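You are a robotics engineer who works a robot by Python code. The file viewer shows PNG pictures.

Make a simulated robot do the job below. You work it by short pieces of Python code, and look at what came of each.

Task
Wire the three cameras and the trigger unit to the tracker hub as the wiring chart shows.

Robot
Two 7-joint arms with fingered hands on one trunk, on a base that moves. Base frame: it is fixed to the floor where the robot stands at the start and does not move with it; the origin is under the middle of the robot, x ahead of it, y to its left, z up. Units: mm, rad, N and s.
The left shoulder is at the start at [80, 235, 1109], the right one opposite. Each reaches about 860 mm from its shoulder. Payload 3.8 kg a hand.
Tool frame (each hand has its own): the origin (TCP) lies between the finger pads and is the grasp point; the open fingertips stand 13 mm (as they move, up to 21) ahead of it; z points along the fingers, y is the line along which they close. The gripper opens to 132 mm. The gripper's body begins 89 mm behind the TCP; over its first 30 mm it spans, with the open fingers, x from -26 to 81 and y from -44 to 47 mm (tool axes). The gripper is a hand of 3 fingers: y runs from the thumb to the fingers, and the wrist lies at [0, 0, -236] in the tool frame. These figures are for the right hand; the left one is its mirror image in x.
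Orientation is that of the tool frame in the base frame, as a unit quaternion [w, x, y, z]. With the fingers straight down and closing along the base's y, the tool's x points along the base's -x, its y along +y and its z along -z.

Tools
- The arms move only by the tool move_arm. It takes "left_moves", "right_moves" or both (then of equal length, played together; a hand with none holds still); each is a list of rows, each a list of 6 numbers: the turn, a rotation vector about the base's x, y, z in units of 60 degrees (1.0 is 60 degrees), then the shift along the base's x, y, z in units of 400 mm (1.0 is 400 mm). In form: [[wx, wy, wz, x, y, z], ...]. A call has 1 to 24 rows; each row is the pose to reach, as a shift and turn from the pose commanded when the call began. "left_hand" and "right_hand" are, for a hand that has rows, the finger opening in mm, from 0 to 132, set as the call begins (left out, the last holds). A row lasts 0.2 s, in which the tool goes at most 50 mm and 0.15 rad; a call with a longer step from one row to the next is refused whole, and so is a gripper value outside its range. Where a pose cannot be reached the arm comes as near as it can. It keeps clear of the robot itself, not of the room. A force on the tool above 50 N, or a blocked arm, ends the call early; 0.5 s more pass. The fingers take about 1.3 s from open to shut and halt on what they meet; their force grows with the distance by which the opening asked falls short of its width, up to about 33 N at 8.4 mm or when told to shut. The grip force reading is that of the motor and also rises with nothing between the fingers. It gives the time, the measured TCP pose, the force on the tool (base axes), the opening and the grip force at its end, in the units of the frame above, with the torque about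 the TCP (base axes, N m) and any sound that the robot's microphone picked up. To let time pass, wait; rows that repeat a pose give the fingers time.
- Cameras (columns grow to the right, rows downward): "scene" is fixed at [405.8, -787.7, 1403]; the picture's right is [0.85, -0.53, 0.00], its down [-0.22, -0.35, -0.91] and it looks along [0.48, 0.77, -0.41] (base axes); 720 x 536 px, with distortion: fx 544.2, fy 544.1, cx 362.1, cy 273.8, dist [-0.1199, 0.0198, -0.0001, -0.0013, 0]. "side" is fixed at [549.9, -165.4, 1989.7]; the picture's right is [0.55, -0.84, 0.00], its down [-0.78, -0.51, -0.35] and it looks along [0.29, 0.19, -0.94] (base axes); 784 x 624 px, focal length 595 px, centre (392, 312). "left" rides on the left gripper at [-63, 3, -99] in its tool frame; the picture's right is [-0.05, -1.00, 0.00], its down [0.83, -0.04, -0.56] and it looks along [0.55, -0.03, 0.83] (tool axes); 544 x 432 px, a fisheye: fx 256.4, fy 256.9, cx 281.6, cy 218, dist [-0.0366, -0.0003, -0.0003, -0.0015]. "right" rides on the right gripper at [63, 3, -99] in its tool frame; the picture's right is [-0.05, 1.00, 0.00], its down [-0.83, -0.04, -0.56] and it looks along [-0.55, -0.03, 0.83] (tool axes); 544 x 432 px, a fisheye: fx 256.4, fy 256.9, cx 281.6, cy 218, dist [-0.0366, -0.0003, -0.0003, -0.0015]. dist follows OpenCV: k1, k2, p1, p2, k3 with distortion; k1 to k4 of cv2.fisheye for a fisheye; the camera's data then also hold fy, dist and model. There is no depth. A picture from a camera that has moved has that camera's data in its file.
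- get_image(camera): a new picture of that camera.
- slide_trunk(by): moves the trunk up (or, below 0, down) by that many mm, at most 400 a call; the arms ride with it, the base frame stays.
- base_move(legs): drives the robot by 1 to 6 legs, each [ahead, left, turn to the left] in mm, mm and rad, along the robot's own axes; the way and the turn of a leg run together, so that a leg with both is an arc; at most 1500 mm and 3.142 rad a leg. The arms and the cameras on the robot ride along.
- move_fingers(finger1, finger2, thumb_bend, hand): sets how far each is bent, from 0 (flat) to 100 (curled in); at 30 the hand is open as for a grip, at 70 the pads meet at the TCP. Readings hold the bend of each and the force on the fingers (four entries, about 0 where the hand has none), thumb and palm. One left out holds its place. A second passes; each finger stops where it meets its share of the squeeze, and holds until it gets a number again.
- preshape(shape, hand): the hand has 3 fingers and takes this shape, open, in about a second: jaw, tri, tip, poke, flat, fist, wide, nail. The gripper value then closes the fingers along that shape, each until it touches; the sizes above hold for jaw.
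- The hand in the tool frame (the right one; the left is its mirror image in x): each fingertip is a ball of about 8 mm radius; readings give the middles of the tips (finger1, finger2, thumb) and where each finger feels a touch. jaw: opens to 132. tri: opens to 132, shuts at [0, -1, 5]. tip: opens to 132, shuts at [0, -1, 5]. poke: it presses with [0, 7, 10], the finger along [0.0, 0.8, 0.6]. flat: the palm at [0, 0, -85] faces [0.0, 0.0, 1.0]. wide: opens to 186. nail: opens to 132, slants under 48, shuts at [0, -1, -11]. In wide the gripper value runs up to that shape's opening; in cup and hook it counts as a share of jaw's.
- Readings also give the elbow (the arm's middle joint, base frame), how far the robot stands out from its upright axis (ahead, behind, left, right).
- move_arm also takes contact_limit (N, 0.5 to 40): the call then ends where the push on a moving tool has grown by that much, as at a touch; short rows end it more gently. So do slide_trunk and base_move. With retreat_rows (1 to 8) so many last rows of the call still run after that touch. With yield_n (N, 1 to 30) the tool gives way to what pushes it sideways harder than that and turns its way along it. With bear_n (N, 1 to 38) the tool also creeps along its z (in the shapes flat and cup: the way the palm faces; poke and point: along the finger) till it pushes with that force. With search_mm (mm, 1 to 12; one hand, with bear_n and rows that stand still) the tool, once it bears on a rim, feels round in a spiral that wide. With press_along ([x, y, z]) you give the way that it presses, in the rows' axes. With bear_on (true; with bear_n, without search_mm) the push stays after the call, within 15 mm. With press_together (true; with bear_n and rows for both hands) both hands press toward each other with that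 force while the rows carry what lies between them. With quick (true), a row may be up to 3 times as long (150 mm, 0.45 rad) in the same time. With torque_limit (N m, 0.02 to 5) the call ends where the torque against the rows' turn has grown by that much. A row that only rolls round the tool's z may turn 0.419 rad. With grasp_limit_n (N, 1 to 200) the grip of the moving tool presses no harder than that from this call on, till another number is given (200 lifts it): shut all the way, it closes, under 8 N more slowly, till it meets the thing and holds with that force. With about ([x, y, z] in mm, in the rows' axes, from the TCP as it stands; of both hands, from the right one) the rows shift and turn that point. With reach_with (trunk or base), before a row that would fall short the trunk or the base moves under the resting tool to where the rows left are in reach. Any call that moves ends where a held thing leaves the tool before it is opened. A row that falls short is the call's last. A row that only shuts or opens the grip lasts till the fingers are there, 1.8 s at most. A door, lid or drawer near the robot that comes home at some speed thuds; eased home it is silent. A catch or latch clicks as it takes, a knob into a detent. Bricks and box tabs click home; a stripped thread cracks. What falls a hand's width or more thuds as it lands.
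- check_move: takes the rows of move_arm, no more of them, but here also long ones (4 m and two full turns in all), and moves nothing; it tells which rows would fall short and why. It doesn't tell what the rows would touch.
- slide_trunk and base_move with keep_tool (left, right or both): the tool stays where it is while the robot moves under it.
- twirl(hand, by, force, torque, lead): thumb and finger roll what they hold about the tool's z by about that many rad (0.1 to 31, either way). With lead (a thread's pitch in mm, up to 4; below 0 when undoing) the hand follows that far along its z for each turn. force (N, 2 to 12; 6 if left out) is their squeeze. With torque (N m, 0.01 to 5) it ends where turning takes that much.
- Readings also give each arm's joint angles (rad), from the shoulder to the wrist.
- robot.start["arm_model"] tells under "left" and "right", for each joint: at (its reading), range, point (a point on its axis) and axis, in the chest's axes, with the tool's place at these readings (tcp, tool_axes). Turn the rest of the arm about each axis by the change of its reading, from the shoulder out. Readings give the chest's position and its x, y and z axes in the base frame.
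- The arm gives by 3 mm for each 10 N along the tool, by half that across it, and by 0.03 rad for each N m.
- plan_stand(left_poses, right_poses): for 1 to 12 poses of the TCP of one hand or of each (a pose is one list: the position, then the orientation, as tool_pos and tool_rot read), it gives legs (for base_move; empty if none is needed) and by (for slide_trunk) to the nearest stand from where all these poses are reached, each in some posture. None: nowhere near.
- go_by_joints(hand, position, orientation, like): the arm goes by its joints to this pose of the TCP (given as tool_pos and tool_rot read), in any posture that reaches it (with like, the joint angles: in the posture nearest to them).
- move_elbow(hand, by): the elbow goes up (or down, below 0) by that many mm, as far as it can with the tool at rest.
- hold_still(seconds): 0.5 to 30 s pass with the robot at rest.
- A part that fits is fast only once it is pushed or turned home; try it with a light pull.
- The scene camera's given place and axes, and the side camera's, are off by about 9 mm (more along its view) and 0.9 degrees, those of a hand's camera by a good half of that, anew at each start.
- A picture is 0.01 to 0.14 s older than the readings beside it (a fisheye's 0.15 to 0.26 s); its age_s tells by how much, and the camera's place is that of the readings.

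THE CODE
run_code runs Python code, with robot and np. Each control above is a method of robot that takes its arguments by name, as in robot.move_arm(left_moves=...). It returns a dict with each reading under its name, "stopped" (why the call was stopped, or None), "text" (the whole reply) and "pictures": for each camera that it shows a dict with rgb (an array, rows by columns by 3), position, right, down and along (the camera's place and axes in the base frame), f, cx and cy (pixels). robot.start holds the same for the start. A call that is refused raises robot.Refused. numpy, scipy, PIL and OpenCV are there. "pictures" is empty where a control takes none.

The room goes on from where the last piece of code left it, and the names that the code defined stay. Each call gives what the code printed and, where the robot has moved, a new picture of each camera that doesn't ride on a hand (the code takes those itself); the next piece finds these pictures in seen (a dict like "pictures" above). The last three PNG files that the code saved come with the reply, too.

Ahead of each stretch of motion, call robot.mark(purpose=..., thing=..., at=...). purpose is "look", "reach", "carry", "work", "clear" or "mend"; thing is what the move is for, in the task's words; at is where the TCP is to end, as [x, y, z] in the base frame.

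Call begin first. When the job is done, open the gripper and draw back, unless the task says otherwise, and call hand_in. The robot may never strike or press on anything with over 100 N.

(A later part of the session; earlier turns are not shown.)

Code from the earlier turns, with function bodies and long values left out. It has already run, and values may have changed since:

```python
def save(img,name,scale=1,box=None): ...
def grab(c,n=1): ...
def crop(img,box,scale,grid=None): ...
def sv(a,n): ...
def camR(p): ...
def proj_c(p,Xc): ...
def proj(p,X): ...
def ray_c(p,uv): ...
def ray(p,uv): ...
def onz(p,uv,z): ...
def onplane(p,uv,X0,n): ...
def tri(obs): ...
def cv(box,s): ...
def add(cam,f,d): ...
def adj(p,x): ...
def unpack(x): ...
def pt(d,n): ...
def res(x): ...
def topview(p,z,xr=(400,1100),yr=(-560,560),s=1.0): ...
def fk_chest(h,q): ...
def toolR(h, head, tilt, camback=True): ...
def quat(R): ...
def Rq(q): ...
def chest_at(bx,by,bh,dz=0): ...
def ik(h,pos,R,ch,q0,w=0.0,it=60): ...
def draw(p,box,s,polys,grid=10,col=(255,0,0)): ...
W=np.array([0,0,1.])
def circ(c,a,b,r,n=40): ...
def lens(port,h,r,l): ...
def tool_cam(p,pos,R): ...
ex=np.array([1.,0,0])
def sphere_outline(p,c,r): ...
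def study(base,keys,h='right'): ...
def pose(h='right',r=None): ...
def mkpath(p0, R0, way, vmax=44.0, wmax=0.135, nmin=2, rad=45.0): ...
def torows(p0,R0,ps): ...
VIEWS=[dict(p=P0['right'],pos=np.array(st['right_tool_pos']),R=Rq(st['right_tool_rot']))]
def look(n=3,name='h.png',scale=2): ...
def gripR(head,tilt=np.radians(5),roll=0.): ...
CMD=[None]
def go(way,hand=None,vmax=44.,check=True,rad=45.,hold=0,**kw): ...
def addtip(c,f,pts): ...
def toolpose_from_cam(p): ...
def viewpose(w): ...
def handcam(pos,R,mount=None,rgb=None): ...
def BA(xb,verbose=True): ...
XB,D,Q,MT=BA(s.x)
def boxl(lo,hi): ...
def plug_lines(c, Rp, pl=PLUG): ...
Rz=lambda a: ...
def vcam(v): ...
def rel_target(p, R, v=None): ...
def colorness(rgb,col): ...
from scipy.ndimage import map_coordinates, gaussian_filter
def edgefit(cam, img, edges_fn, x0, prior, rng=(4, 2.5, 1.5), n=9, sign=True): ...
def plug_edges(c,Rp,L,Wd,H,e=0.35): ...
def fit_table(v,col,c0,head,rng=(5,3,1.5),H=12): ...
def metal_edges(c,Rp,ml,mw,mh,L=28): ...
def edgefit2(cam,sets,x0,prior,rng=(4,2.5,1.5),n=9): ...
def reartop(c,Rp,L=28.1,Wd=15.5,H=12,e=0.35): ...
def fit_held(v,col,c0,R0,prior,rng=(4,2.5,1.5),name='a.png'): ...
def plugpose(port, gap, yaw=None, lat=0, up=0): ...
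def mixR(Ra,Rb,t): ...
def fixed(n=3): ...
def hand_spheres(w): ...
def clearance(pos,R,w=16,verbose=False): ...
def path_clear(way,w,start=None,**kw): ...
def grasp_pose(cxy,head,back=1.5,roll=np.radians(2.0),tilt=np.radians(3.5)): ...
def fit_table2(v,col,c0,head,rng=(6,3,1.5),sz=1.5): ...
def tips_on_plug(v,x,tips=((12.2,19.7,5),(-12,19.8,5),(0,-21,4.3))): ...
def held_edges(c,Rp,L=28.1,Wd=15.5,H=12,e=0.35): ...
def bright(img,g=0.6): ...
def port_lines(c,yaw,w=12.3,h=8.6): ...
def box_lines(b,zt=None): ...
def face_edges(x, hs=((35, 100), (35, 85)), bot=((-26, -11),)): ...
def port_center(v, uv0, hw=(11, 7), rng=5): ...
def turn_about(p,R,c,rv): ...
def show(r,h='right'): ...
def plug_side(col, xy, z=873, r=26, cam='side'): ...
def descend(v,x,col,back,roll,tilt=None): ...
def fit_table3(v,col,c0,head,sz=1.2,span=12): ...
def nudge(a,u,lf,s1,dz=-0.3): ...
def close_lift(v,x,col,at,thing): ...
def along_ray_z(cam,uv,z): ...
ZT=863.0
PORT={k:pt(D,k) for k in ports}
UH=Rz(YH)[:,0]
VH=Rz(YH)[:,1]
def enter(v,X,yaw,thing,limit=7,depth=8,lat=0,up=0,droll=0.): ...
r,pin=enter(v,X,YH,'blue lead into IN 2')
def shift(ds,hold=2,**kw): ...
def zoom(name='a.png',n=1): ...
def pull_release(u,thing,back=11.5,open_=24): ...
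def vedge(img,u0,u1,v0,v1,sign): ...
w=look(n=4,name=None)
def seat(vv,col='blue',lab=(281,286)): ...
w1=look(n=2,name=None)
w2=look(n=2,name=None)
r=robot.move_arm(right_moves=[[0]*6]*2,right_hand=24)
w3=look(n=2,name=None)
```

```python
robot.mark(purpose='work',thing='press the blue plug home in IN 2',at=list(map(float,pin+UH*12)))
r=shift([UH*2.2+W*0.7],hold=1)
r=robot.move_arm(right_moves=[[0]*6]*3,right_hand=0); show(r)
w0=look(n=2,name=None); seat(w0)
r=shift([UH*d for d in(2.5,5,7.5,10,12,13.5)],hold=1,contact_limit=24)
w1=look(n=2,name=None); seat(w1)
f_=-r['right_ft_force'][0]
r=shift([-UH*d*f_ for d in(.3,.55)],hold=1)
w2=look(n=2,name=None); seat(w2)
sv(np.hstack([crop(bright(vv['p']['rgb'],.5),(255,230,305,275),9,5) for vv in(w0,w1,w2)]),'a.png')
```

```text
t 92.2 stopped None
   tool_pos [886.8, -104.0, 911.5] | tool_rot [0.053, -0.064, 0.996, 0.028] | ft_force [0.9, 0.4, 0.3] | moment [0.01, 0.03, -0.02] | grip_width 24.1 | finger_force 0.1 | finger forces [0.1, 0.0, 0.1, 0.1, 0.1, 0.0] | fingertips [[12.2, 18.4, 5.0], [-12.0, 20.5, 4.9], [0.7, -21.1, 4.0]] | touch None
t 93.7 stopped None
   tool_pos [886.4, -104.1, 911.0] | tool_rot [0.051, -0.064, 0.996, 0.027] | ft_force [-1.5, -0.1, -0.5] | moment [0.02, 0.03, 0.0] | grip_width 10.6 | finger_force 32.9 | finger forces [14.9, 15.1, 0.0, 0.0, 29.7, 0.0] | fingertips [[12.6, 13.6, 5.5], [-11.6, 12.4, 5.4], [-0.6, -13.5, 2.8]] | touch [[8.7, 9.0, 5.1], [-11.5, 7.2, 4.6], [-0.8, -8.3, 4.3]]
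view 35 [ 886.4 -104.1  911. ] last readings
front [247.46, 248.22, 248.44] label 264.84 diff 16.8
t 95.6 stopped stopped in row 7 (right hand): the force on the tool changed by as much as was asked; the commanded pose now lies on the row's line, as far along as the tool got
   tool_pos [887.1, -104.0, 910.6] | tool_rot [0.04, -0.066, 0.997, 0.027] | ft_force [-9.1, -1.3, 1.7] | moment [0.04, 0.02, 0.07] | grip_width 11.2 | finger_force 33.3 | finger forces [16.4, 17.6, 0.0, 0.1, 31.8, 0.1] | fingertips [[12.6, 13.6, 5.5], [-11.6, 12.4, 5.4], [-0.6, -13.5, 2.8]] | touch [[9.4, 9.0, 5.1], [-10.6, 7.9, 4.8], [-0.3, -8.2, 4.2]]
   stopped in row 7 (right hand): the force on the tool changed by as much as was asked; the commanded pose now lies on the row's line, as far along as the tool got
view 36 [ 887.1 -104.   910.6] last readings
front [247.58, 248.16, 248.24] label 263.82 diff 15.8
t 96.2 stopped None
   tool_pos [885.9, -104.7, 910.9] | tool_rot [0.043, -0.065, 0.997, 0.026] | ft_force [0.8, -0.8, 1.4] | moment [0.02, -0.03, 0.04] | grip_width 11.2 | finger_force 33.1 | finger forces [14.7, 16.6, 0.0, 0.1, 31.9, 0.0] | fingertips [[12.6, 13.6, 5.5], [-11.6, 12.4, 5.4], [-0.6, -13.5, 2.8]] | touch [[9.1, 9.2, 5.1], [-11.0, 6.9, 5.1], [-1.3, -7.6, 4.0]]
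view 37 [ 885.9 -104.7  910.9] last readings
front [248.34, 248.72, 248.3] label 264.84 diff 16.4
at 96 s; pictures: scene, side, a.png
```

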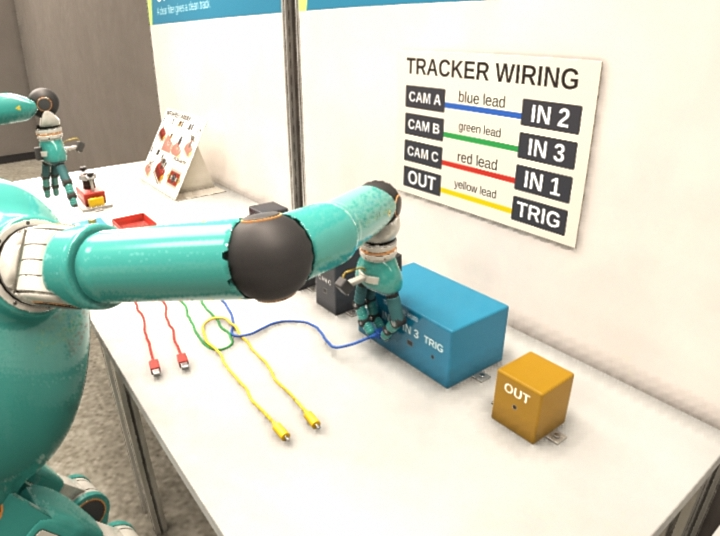

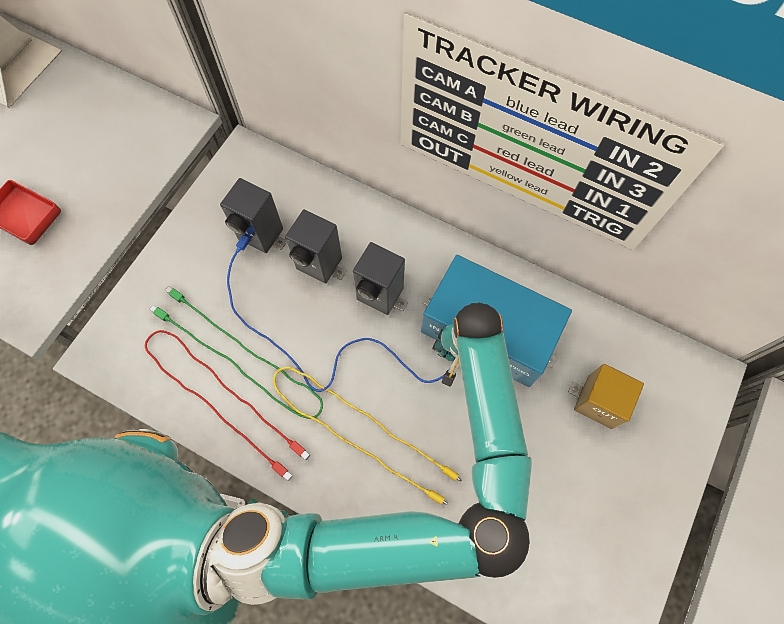

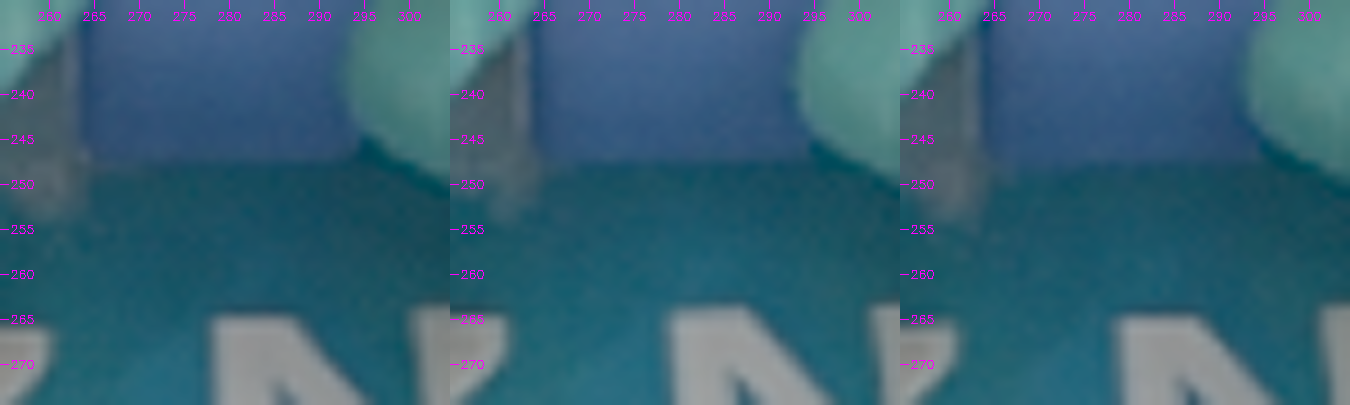

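```python
robot.mark(purpose='clear',thing='blue lead in IN 2',at=list(map(float,pin-UH*12+W*20)))
r=robot.move_arm(right_moves=[[0]*6]*2,right_hand=24); show(r); CMD[0]=None
w3=look(n=2,name=None); seat(w3)
p0,Rs=pose(); TY=np.radians(3.5)
pg,Rg=grasp_pose([695.8,-206.5],-1.60,back=1.5,tilt=TY,roll=np.radians(1))
way=[(p0-UH*18+W*18,Rs),(p0-UH*55+W*40-VH*12,mixR(Rs,Rg,.12)),(pg+np.array([12,5,40]),mixR(Rs,Rg,.92)),(pg+W*22,Rg)]
print(path_clear(way,24,rad=40))
robot.mark(purpose='reach',thing='yellow lead, far plug',at=list(map(float,pg)))
r=go(way,rad=40,hold=3)
v=look(n=2,name=None)
sv(crop(v['p']['rgb'],(200,120,370,265),7,10),'a.png')
```

```text
t 97.6 stopped None
   tool_pos [886.3, -104.9, 911.0] | tool_rot [0.043, -0.064, 0.997, 0.026] | ft_force [-0.2, 0.5, -0.2] | moment [0.01, -0.01, -0.03] | grip_width 23.7 | finger_force 0.1 | finger forces [0.1, 0.0, 0.1, 0.1, 0.0, 0.1] | fingertips [[10.9, 20.3, 6.3], [-12.4, 20.0, 5.8], [0.2, -21.1, 4.4]] | touch None
view 38 [ 886.3 -104.9  911. ] last readings
front [249.94, 251.44, 248.7] label 267.48 diff 17.5
(('H', (np.float64(3.0), [-12.0, 33.0, -15.0])), [882.0, -105.0, 915.0])
t 101.5 stopped None
   tool_pos [695.1, -205.7, 896.7] | tool_rot [0.026, 0.715, 0.698, -0.013] | ft_force [-0.3, -0.2, -0.8] | moment [0.05, -0.03, 0.02] | grip_width 23.7 | finger_force 0.1 | finger forces [0.0, 0.0, 0.0, 0.0, 0.0, 0.1] | fingertips [[10.9, 20.3, 6.3], [-12.4, 20.0, 5.8], [0.2, -21.1, 4.4]] | touch None
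view 39 [ 695.1 -205.7  896.7] last readings
at 102 s; pictures: scene, side, a.png
```

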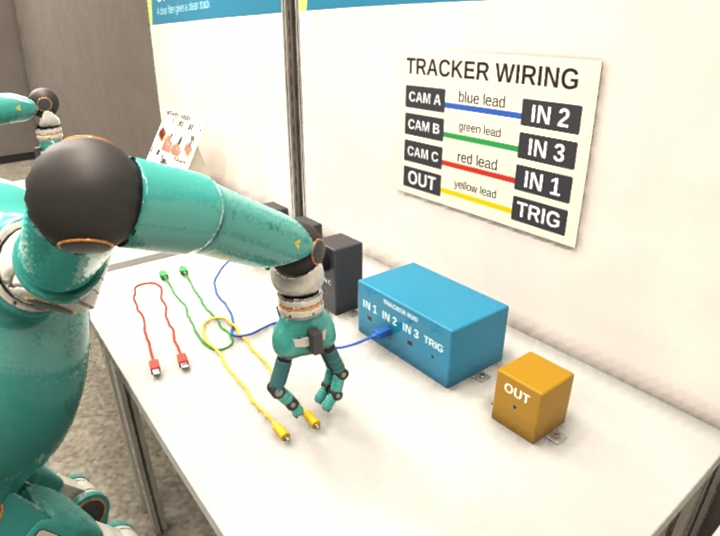

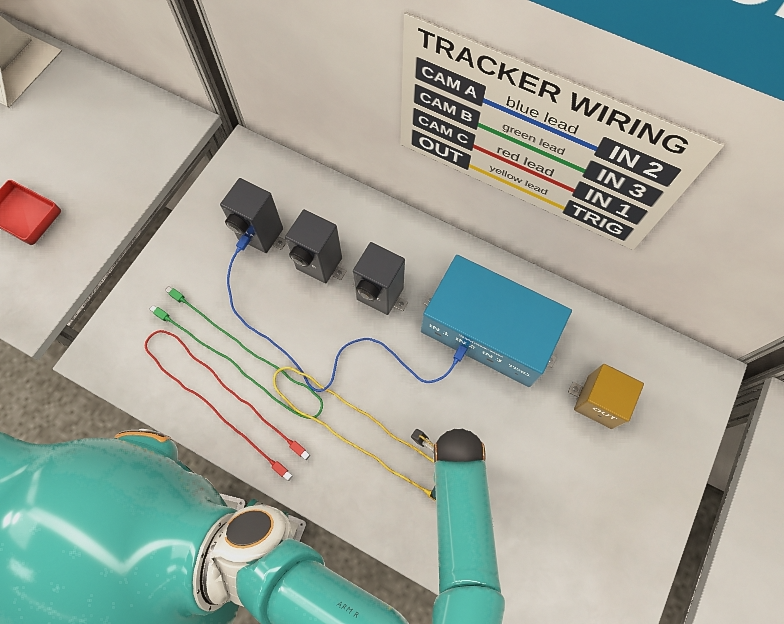

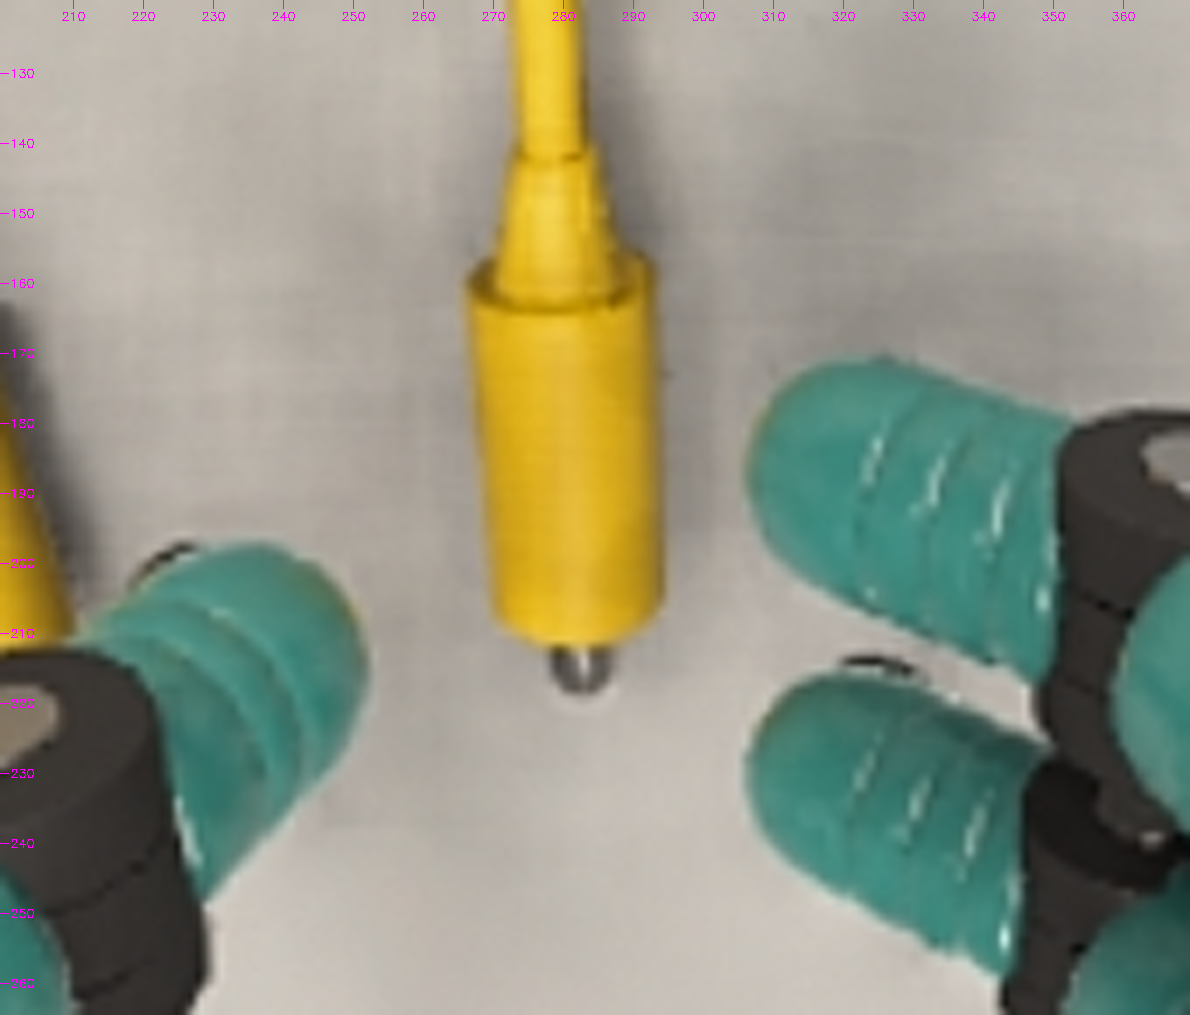

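```python
def cyl_frame(c,d,C):
    m=(C-c)-((C-c)@d)*d; m/=np.linalg.norm(m); return m,np.cross(m,d)
def cyl_edges(c,d,C,L,rr,held=False):
    m,n=cyl_frame(c,d,C); P_=lambda a,t,q=rr:c+d*a+q*(m*np.cos(t)+n*np.sin(t)); I=P_(0,0); h=np.pi/2-.05
    if held: E=[(P_(-L/2+6,h),P_(-L/2+17,h),I),(P_(L/2-8,-h),P_(L/2-1.5,-h),I),(P_(-L/2+1,-h),P_(-L/2+6,-h),I)]
    else: E=[(P_(-L/2+1.5,h),P_(L/2-1.5,h),I),(P_(-L/2+1.5,-h),P_(L/2-1.5,-h),I)]
    return E+[(P_(L/2,a),P_(L/2,b),I) for a,b in((-.7,-.25),(-.22,.22),(.25,.7))]
def cyl_rear(c,d,C,L,rr):
    m,n=cyl_frame(c,d,C); P_=lambda a,t,q=rr:c+d*a+q*(m*np.cos(t)+n*np.sin(t))
    return [(P_(-L/2,a),P_(-L/2,b),P_(0,0)) for a,b in((-.95,-.6),(-.55,-.2),(.2,.55),(.6,.95))]
def cyl_lines(c,d,C,L,rr,pl=9.5,pr=2.7):
    m,n=cyl_frame(c,d,C)
    return [circ(c+d*a,m,n,q) for a,q in((-L/2,rr),(L/2,rr),(L/2+pl-pr,pr))]+[np.array([c-d*L/2+n*rr*s_,c+d*L/2+n*rr*s_]) for s_ in(1,-1)]+[(c+d*(L/2+pl))[None]]
dirv=lambda h:np.array([np.cos(h),np.sin(h),0])
def fit_cyl(v,c0,head,L=None,rr=None,sz=1.2,span=6):
    cc=vcam(v); C=cc['position']; best=None; y=colorness(cc['rgb'],'yellow'); g=colorness(cc['rgb'],'gray')
    args=lambda x:(np.r_[x[:2],ZT+x[5]+x[3]],dirv(x[2]),C,x[4],x[5])
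    for s_ in np.arange(-span,span+1,3):
        x,e=edgefit2(cc,[(y,lambda x:cyl_edges(*args(x)),True),(g,lambda x:cyl_rear(*args(x)),True)],np.r_[np.array(c0[:2])+dirv(head)[:2]*s_,head,0,L or 28,rr or 6.7],np.array([8,8,.15,sz,.01 if L else 3,.01 if rr else 1]),rng=(5,3,1.5),n=5)
        if best is None or e<best[1]: best=(x,e)
    x=best[0]; sv(draw(cc,(200,120,370,285),6,cyl_lines(*args(x)),10),'a.png'); return best
x,e=fit_cyl(v,[695.8,-206.5],-1.6,sz=0.01); print(x.round(3).tolist(),e,viewpose(v)[0])
```

```text
[696.745, -203.883, -1.592, -0.0, 28.224, 6.648] 0.2668821728131795 [ 696.12 -205.5   897.59]
at 102 s; pictures: a.png
```

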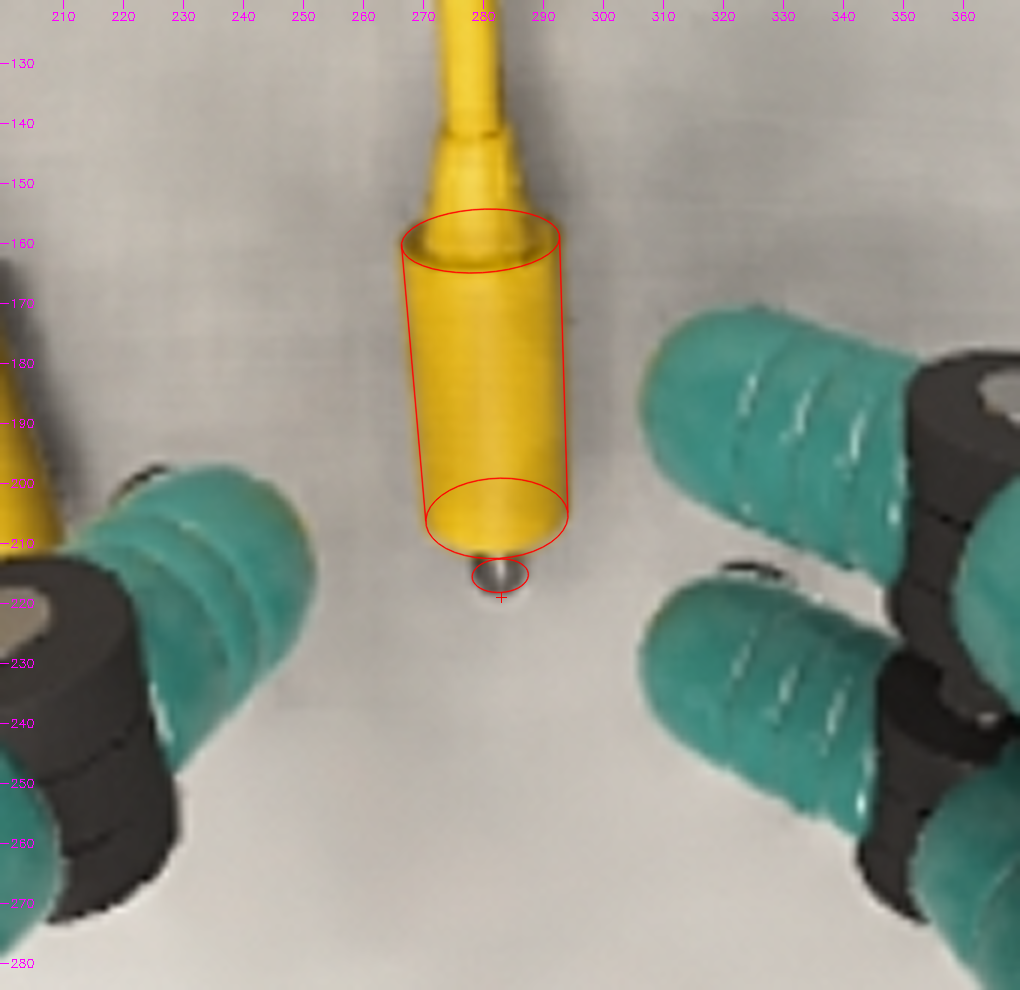

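```python
pg,Rg=grasp_pose(x[:2],x[2],back=0.8,tilt=TY,roll=np.radians(1))
r=go([rel_target(pg-W*3.0,Rg,v)],vmax=6,contact_limit=4,hold=2,check=False)
v=look(n=2,name=None); print(viewpose(v)[0])
x,e=fit_cyl(v,x[:2],x[2],L=28.2,rr=6.65); print(x,e); a,u,lf=tips_on_plug(v,x)
```

```text
t 103.6 stopped stopped in row 8 (right hand): the force on the tool changed by as much as was asked; the commanded pose now lies on the row's line, as far along as the tool got
   tool_pos [696.1, -203.1, 875.8] | tool_rot [0.03, 0.715, 0.698, -0.016] | ft_force [-0.2, 0.4, -0.1] | moment [0.03, 0.02, -0.03] | grip_width 24.1 | finger_force 0.0 | finger forces [0.4, 0.0, 0.1, 0.0, 0.0, 0.1] | fingertips [[12.1, 19.5, 4.9], [-12.4, 20.0, 5.8], [0.2, -21.1, 4.4]] | touch [[16.3, 18.5, 15.1], None, None]
   stopped in row 8 (right hand): the force on the tool changed by as much as was asked; the commanded pose now lies on the row's line, as far along as the tool got
view 40 [ 696.1 -203.1  875.8] last readings
[ 697.09 -202.9   875.99]
[ 696.06 -203.72   -1.59    1.61   28.2     6.65] 0.47958707273176837
rear,front,thumb: from front / side / height [[26.6, 20.9, 6.0], [2.4, 20.8, 7.6], [14.7, -19.9, 6.6]]
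at 104 s; pictures: scene, side, a.png
```

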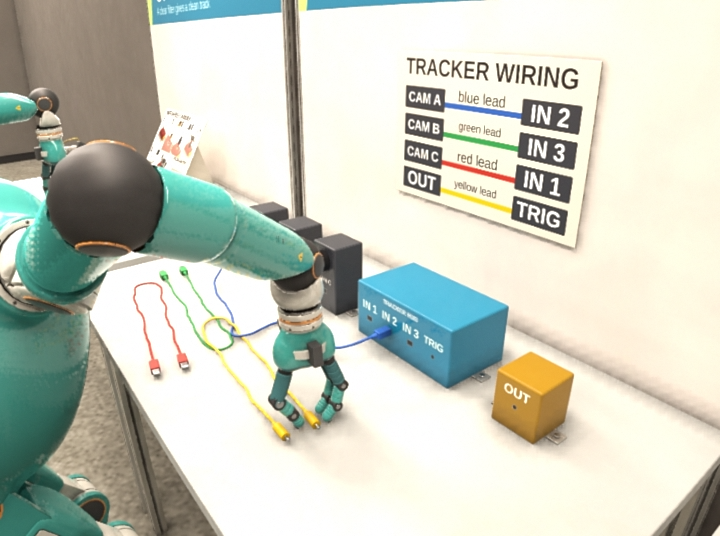

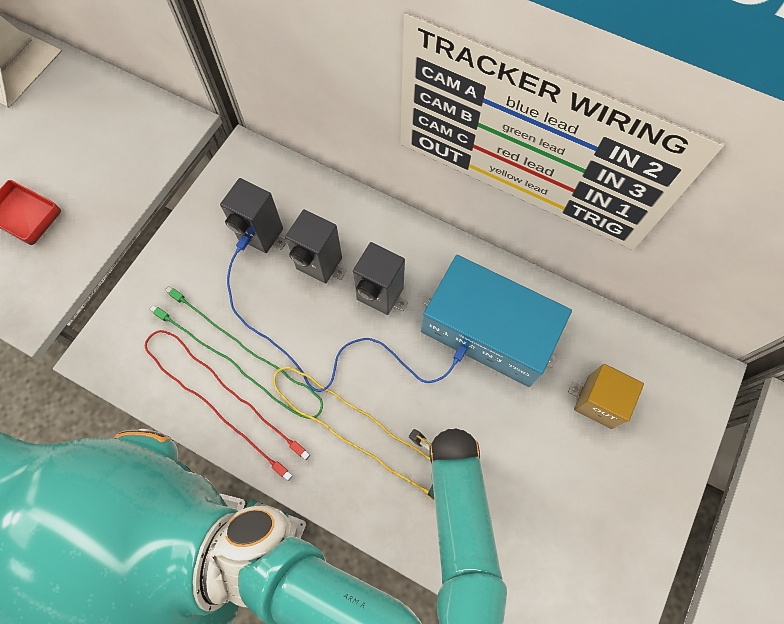

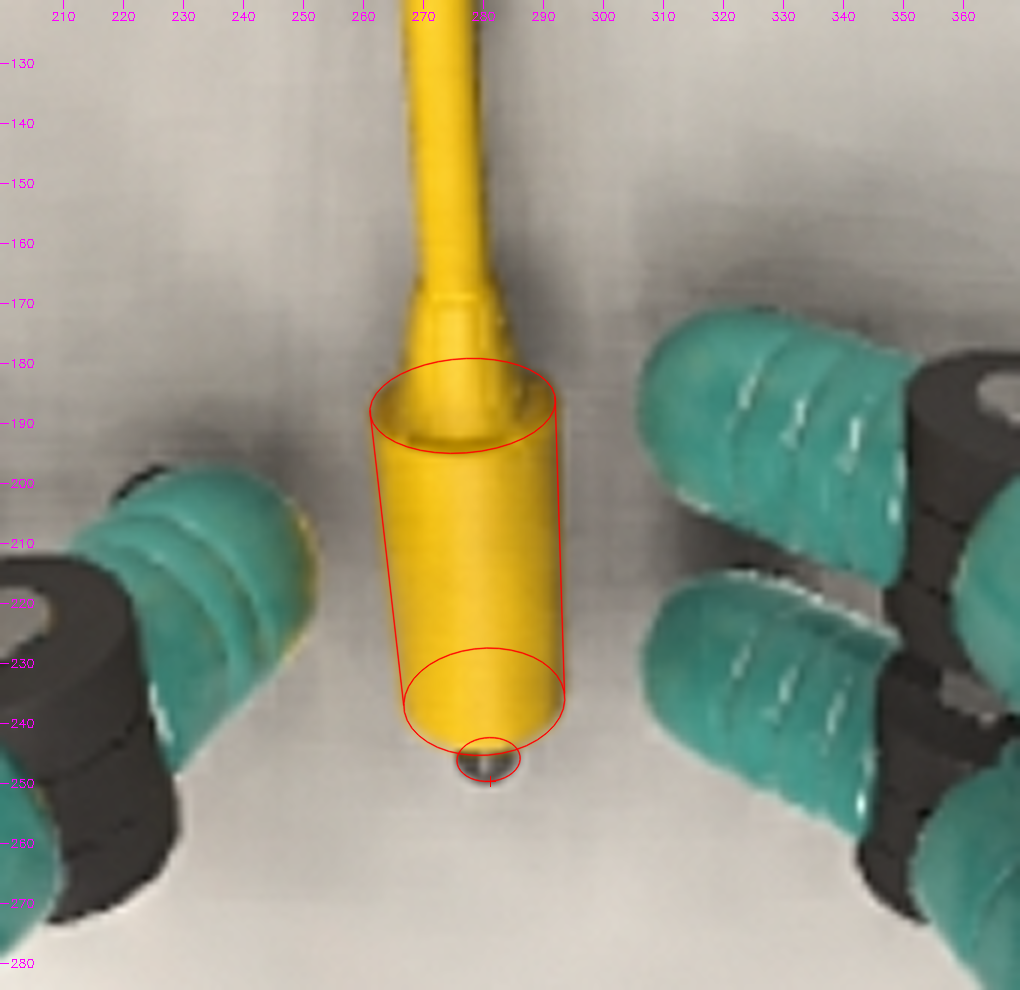

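```python
def fit_held_cyl(v,c0,d0,prior=(3,3,.3,.02,.1),name='a.png',L=28.2,rr=6.65):
    cam=dict(MT); cam['rgb']=v['p']['rgb']; C=cam['position']; y=colorness(cam['rgb'],'yellow'); g=colorness(cam['rgb'],'gray')
    def args(x):
        d=d0+np.array([0,x[4],x[3]]); return c0+x[:3],d/np.linalg.norm(d),C,L,rr
    x,e=edgefit2(cam,[(y,lambda x:cyl_edges(*args(x),held=True),True),(g,lambda x:cyl_rear(*args(x))[1:3],True)],np.zeros(5),np.array(prior),rng=(5,3,1.5),n=5)
    c,d=args(x)[:2]; print('held shift',x[:3],'pitch(down),yaw',np.degrees(x[3:]),'rms',round(e,2),'c',c,'d',d.round(3).tolist())
    if name: sv(draw(cam,(230,160,330,280),8,cyl_lines(*args(x)),10),name)
    return c,d
def close_lift_cyl(v,x,at,thing):
    pos,R=viewpose(v); c0=R.T@(np.r_[x[:2],ZT+x[5]+x[3]]-pos); d0=R.T@dirv(x[2]); print('before',c0,d0)
    r=robot.move_arm(right_moves=[[0,0,0,0,0,-1/400]]*3,right_hand=0); show(r)
    robot.mark(purpose='carry',thing=thing,at=list(map(float,at)))
    CMD[0]=None; p0,Rs=pose()
    r=go([(p0+np.array([0,0,14]),Rs)],vmax=10,hold=3,check=False)
    v2=look(n=2,name=None)
    return v2,fit_held_cyl(v2,c0-np.array([0,0,.8]),d0)
v2,(YC,YD)=close_lift_cyl(v,x,PORT['TRIG']-UH*28+W*5,'yellow lead to TRIG')
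```

```text
before [-0.54 -1.11  4.76] [-1.    0.01  0.07]
t 104.8 stopped None
   tool_pos [696.0, -203.0, 875.4] | tool_rot [0.03, 0.715, 0.698, -0.016] | ft_force [-0.2, -0.7, 1.9] | moment [0.04, -0.01, -0.01] | grip_width 9.6 | finger_force 32.3 | finger forces [12.2, 12.4, 0.0, 0.0, 24.3, 0.1] | fingertips [[11.4, 11.4, 4.6], [-11.9, 10.3, 5.5], [-0.3, -13.1, 3.1]] | touch [[12.4, 6.2, 6.0], [-11.7, 5.0, 5.6], [0.1, -6.7, 4.9]]
t 105.9 stopped stopped in row 4 (right hand): the held thing left the tool; the commanded pose is now the measured one
   tool_pos [697.8, -201.4, 885.1] | tool_rot [0.03, 0.715, 0.698, -0.016] | ft_force [0.1, 0.9, -0.1] | moment [0.02, -0.01, 0.0] | grip_width 0.2 | finger_force 18.6 | finger forces [0.0, 0.1, 0.0, 0.1, 0.0, 0.0] | fingertips [[11.8, 4.5, 5.4], [-12.1, 2.5, 4.8], [-0.3, -1.7, 1.1]] | touch None
   stopped in row 4 (right hand): the held thing left the tool; the commanded pose is now the measured one
view 41 [ 697.8 -201.4  885.1] last readings
held shift [ 1.83 -0.2   0.02] pitch(down),yaw [ 4.84 20.37] rms 1.19 c [ 1.3  -1.31  3.97] d [-0.931, 0.337, 0.14]
at 106 s; pictures: scene, side, a.png
```

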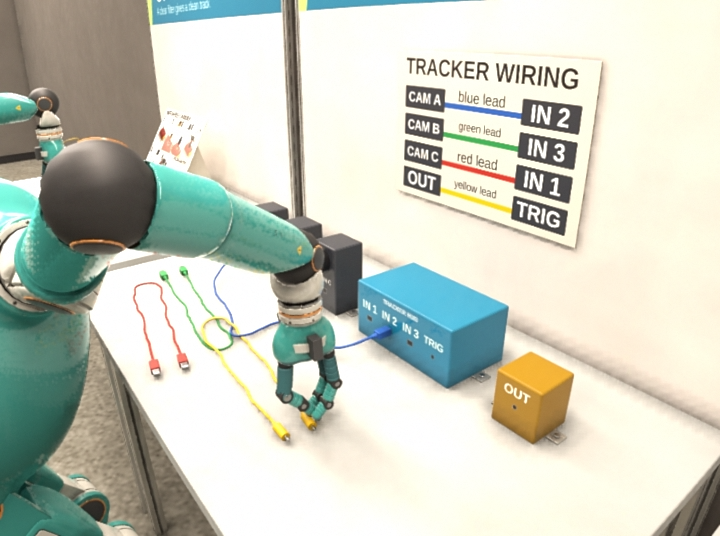

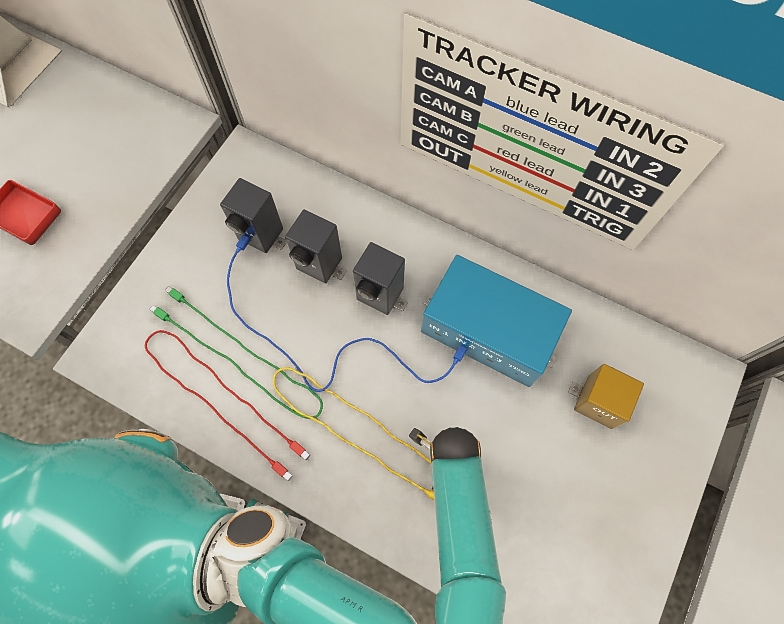

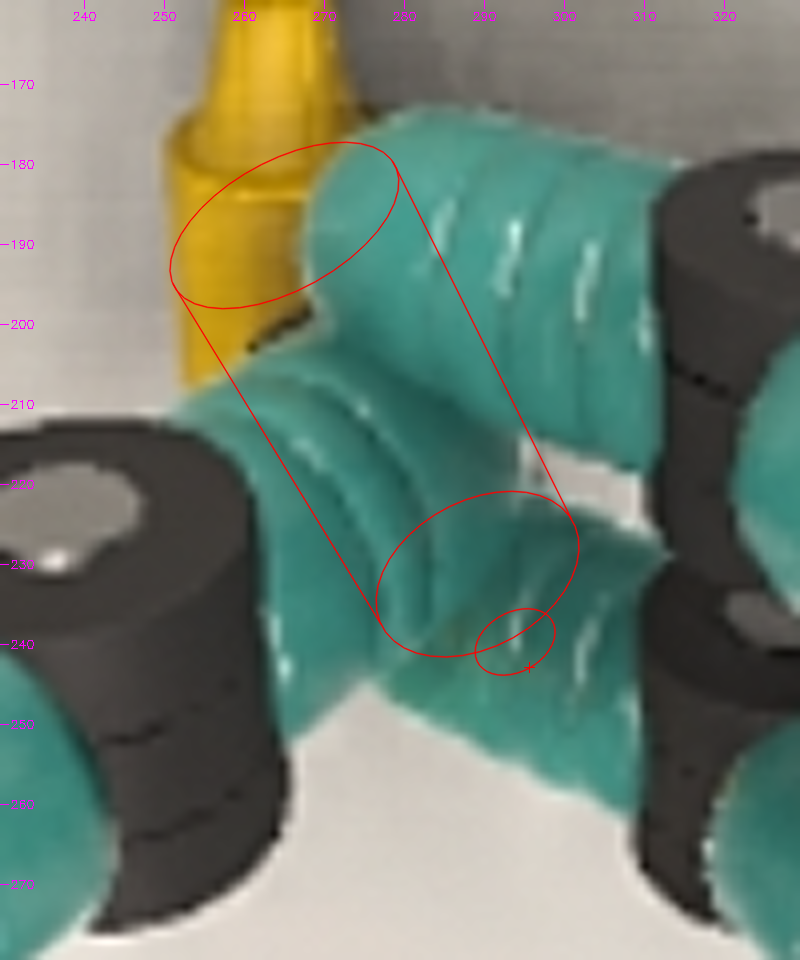

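```python
robot.mark(purpose='mend',thing='yellow lead, take the round plug with the nails',at=[692.,-203.,880.])
CMD[0]=None; p0,Rs=pose()
r=go([(p0+np.array([-5,0,22]),gripR(-1.59,tilt=np.radians(2.5),roll=0))],vmax=14,check=False)
r=robot.preshape(shape='nail',hand='right'); show(r)
r=robot.move_arm(right_moves=[[0]*6]*3,right_hand=24); show(r)
v=look(n=2)
```

```text
t 106.9 stopped None
   tool_pos [692.3, -204.5, 908.0] | tool_rot [0.015, 0.713, 0.701, -0.015] | ft_force [0.5, 0.0, 0.4] | moment [-0.03, -0.04, -0.01] | grip_width 0.2 | finger_force 33.1 | finger forces [0.0, 0.0, 0.0, 0.0, 0.1, 0.1] | fingertips [[12.3, -1.2, 2.9], [-12.3, -0.4, 2.7], [-0.2, 2.2, -1.1]] | touch None
t 107.8 stopped None
   tool_pos [692.3, -204.4, 907.7] | tool_rot [0.015, 0.713, 0.701, -0.015] | ft_force [-0.1, -0.1, -0.3] | moment [0.01, -0.02, 0.01] | grip_width 124.9 | finger_force 0.1 | finger forces [0.0, 0.0, 0.1, 0.1, 0.0, 0.1] | fingertips [[11.9, 67.6, 8.9], [-11.7, 69.3, 8.4], [-0.7, -70.3, 6.4]] | touch None
t 110.7 stopped None
   tool_pos [692.3, -204.4, 907.7] | tool_rot [0.015, 0.713, 0.701, -0.015] | ft_force [-0.9, 0.0, -0.4] | moment [-0.02, -0.01, -0.02] | grip_width 23.8 | finger_force 0.0 | finger forces [0.1, 0.0, 0.2, 0.1, 0.0, 0.0] | fingertips [[12.7, 20.0, -10.6], [-11.6, 19.7, -11.2], [-0.2, -21.3, -12.0]] | touch None
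view 42 [ 692.3 -204.4  907.7] last readings
at 111 s; pictures: scene, side, h.png
```

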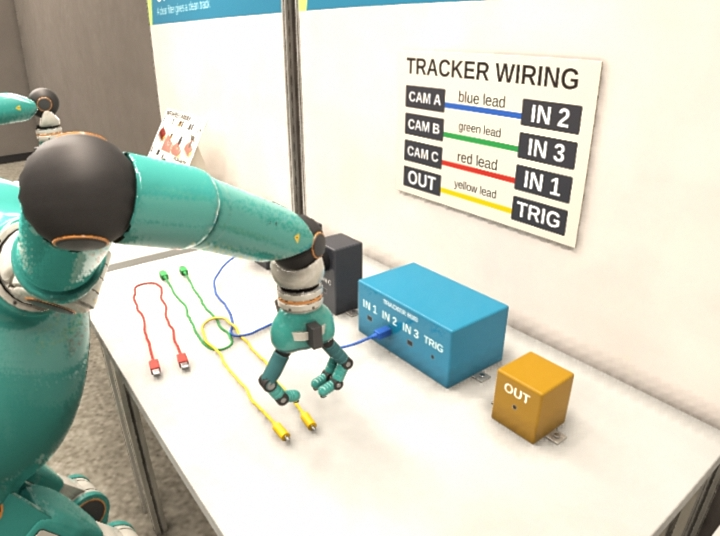

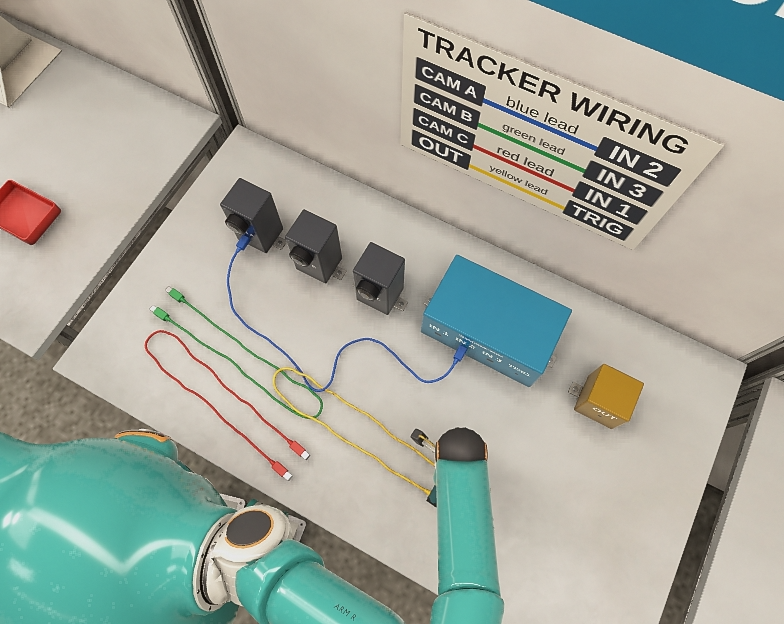

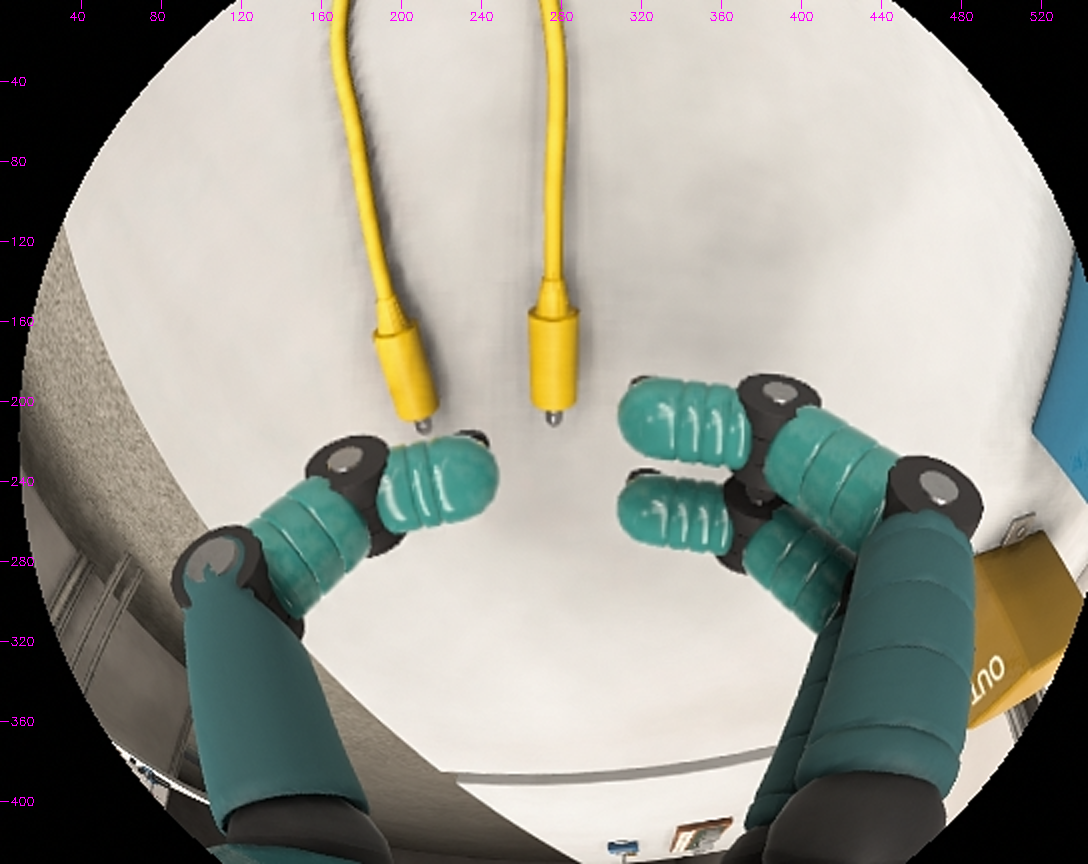

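```python
for n,uv,xx in [('thDIP',(172.3,229.3),10),('thPIP',(105,277),12.5),('f1DIP',(388.8,195.3),22),('f1PIP',(469,243.5),23.5),('nail tip th',(243.5,218),4),('nail tip f1',(314.5,189.5),16)]:
    print(n,onplane(MT,uv,ex*xx,ex))
x,e=fit_cyl(v,[691,-204],-1.61,L=28.2,rr=6.65,sz=0.8); print(x,e)
x1,e=fit_cyl(v,[645.5,-204],-1.52,L=28.2,rr=6.65,sz=0.8); print(x1,e,viewpose(v)[0])
cam=dict(MT,rgb=v['p']['rgb'])
sv(draw(cam,(140,140,420,310),4,[sphere_outline(cam,c_,8) for c_ in r['right_fingertips']],20),'a.png')
```

```text
thDIP [ 10.   -41.49 -20.25]
thPIP [ 12.5  -57.01 -49.92]
f1DIP [ 22.    38.61 -21.42]
f1PIP [ 23.5   54.07 -51.52]
nail tip th [  4.   -15.55  -5.14]
nail tip f1 [16.   14.2  -4.71]
[ 690.85 -204.52   -1.64   -0.07   28.2     6.65] 0.28800318487867343
[ 646.83 -205.     -1.52    0.16   28.2     6.65] 0.1936649535345643 [ 693.48 -204.37  907.73]
at 111 s; pictures: a.png
```

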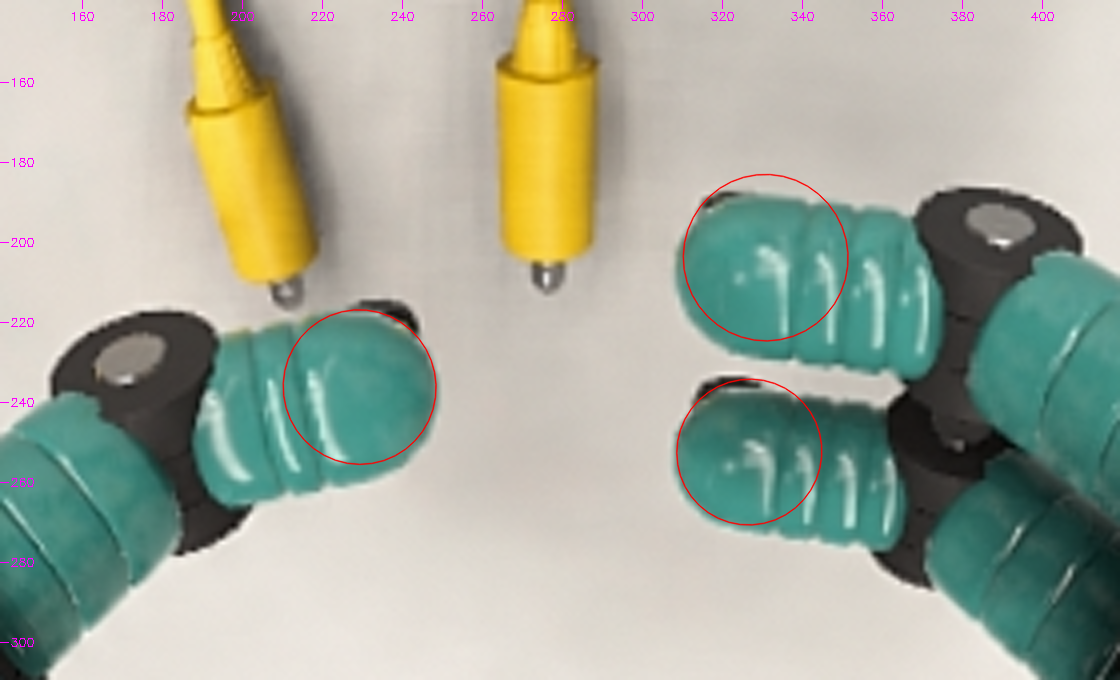

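```python
TNL=np.radians(2.5); NZ=-11.3
def nail_pose(cxy,head,back,roll=np.radians(1)):
    Rg=gripR(head,tilt=TNL,roll=roll); u=dirv(head)
    return np.array([cxy[0],cxy[1],ZT+5.5])-u*back-Rg@np.array([0,-0.5,NZ]),Rg
pg,Rg=nail_pose(x[:2],x[2],0.8); lf=np.cross(W,dirv(x[2])); print(pg)
pT,RT=rel_target(pg,Rg,v); pc_,Rc_=CMD[0]
r=go([(pT+W*16+lf*1.0,RT)],hand=19,vmax=16,check=False)
pc_,Rc_=CMD[0]
ps=[(pT+W*h+lf*l,RT) for h,l in[(11,1),(7,1.5),(4.5,4),(2.5,6.5),(0.5,7.5),(-1.5,7.5),(-3,7.5),(-3,7.5)]]
r=robot.move_arm(right_moves=torows(pc_,Rc_,ps),contact_limit=3); show(r); CMD[0]=None
v=look(n=2,name='h.png'); print(viewpose(v)[0])
x,e=fit_cyl(v,x[:2]+lf[:2]*4,x[2],L=28.2,rr=6.65); print(x,e); a,u,lf=tips_on_plug(v,x,tips=((12.2,17.3,-11),(-12,17.3,-11),(0,-18.5,-12)))
```

```text
[ 691.56 -204.26  857.22]
t 112.0 stopped None
   tool_pos [690.5, -200.7, 871.9] | tool_rot [0.021, 0.731, 0.682, -0.01] | ft_force [-0.5, 0.2, 0.5] | moment [-0.02, 0.03, -0.01] | grip_width 17.0 | finger_force 0.1 | finger forces [0.1, 0.1, 0.0, 0.0, 0.1, 0.0] | fingertips [[12.6, 16.9, -10.9], [-12.0, 16.9, -11.1], [-0.1, -17.9, -12.8]] | touch None
t 113.2 stopped stopped in row 4 (right hand): the force on the tool changed by as much as was asked; the commanded pose now lies on the row's line, as far along as the tool got
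   tool_pos [691.6, -200.8, 863.4] | tool_rot [0.021, 0.731, 0.682, -0.01] | ft_force [0.7, 0.6, 1.4] | moment [-0.02, 0.11, -0.02] | grip_width 18.9 | finger_force 0.1 | finger forces [0.0, 0.0, 0.0, 0.0, 2.2, 0.0] | fingertips [[12.6, 18.4, -11.2], [-12.3, 17.5, -10.9], [-0.2, -19.5, -11.3]] | touch [None, None, [-0.4, -43.4, -9.4]]
   stopped in row 4 (right hand): the force on the tool changed by as much as was asked; the commanded pose now lies on the row's line, as far along as the tool got
view 43 [ 691.6 -200.8  863.4] last readings
[ 692.38 -201.43  863.5 ]
[ 690.37 -203.52   -1.64   -1.25   28.2     6.65] 0.2998592886187499
rear,front,thumb: from front / side / height [[28.9, 19.0, 12.5], [4.7, 18.9, 13.6], [16.8, -16.8, 13.4]]
at 113 s; pictures: scene, side, h.png, a.png
```

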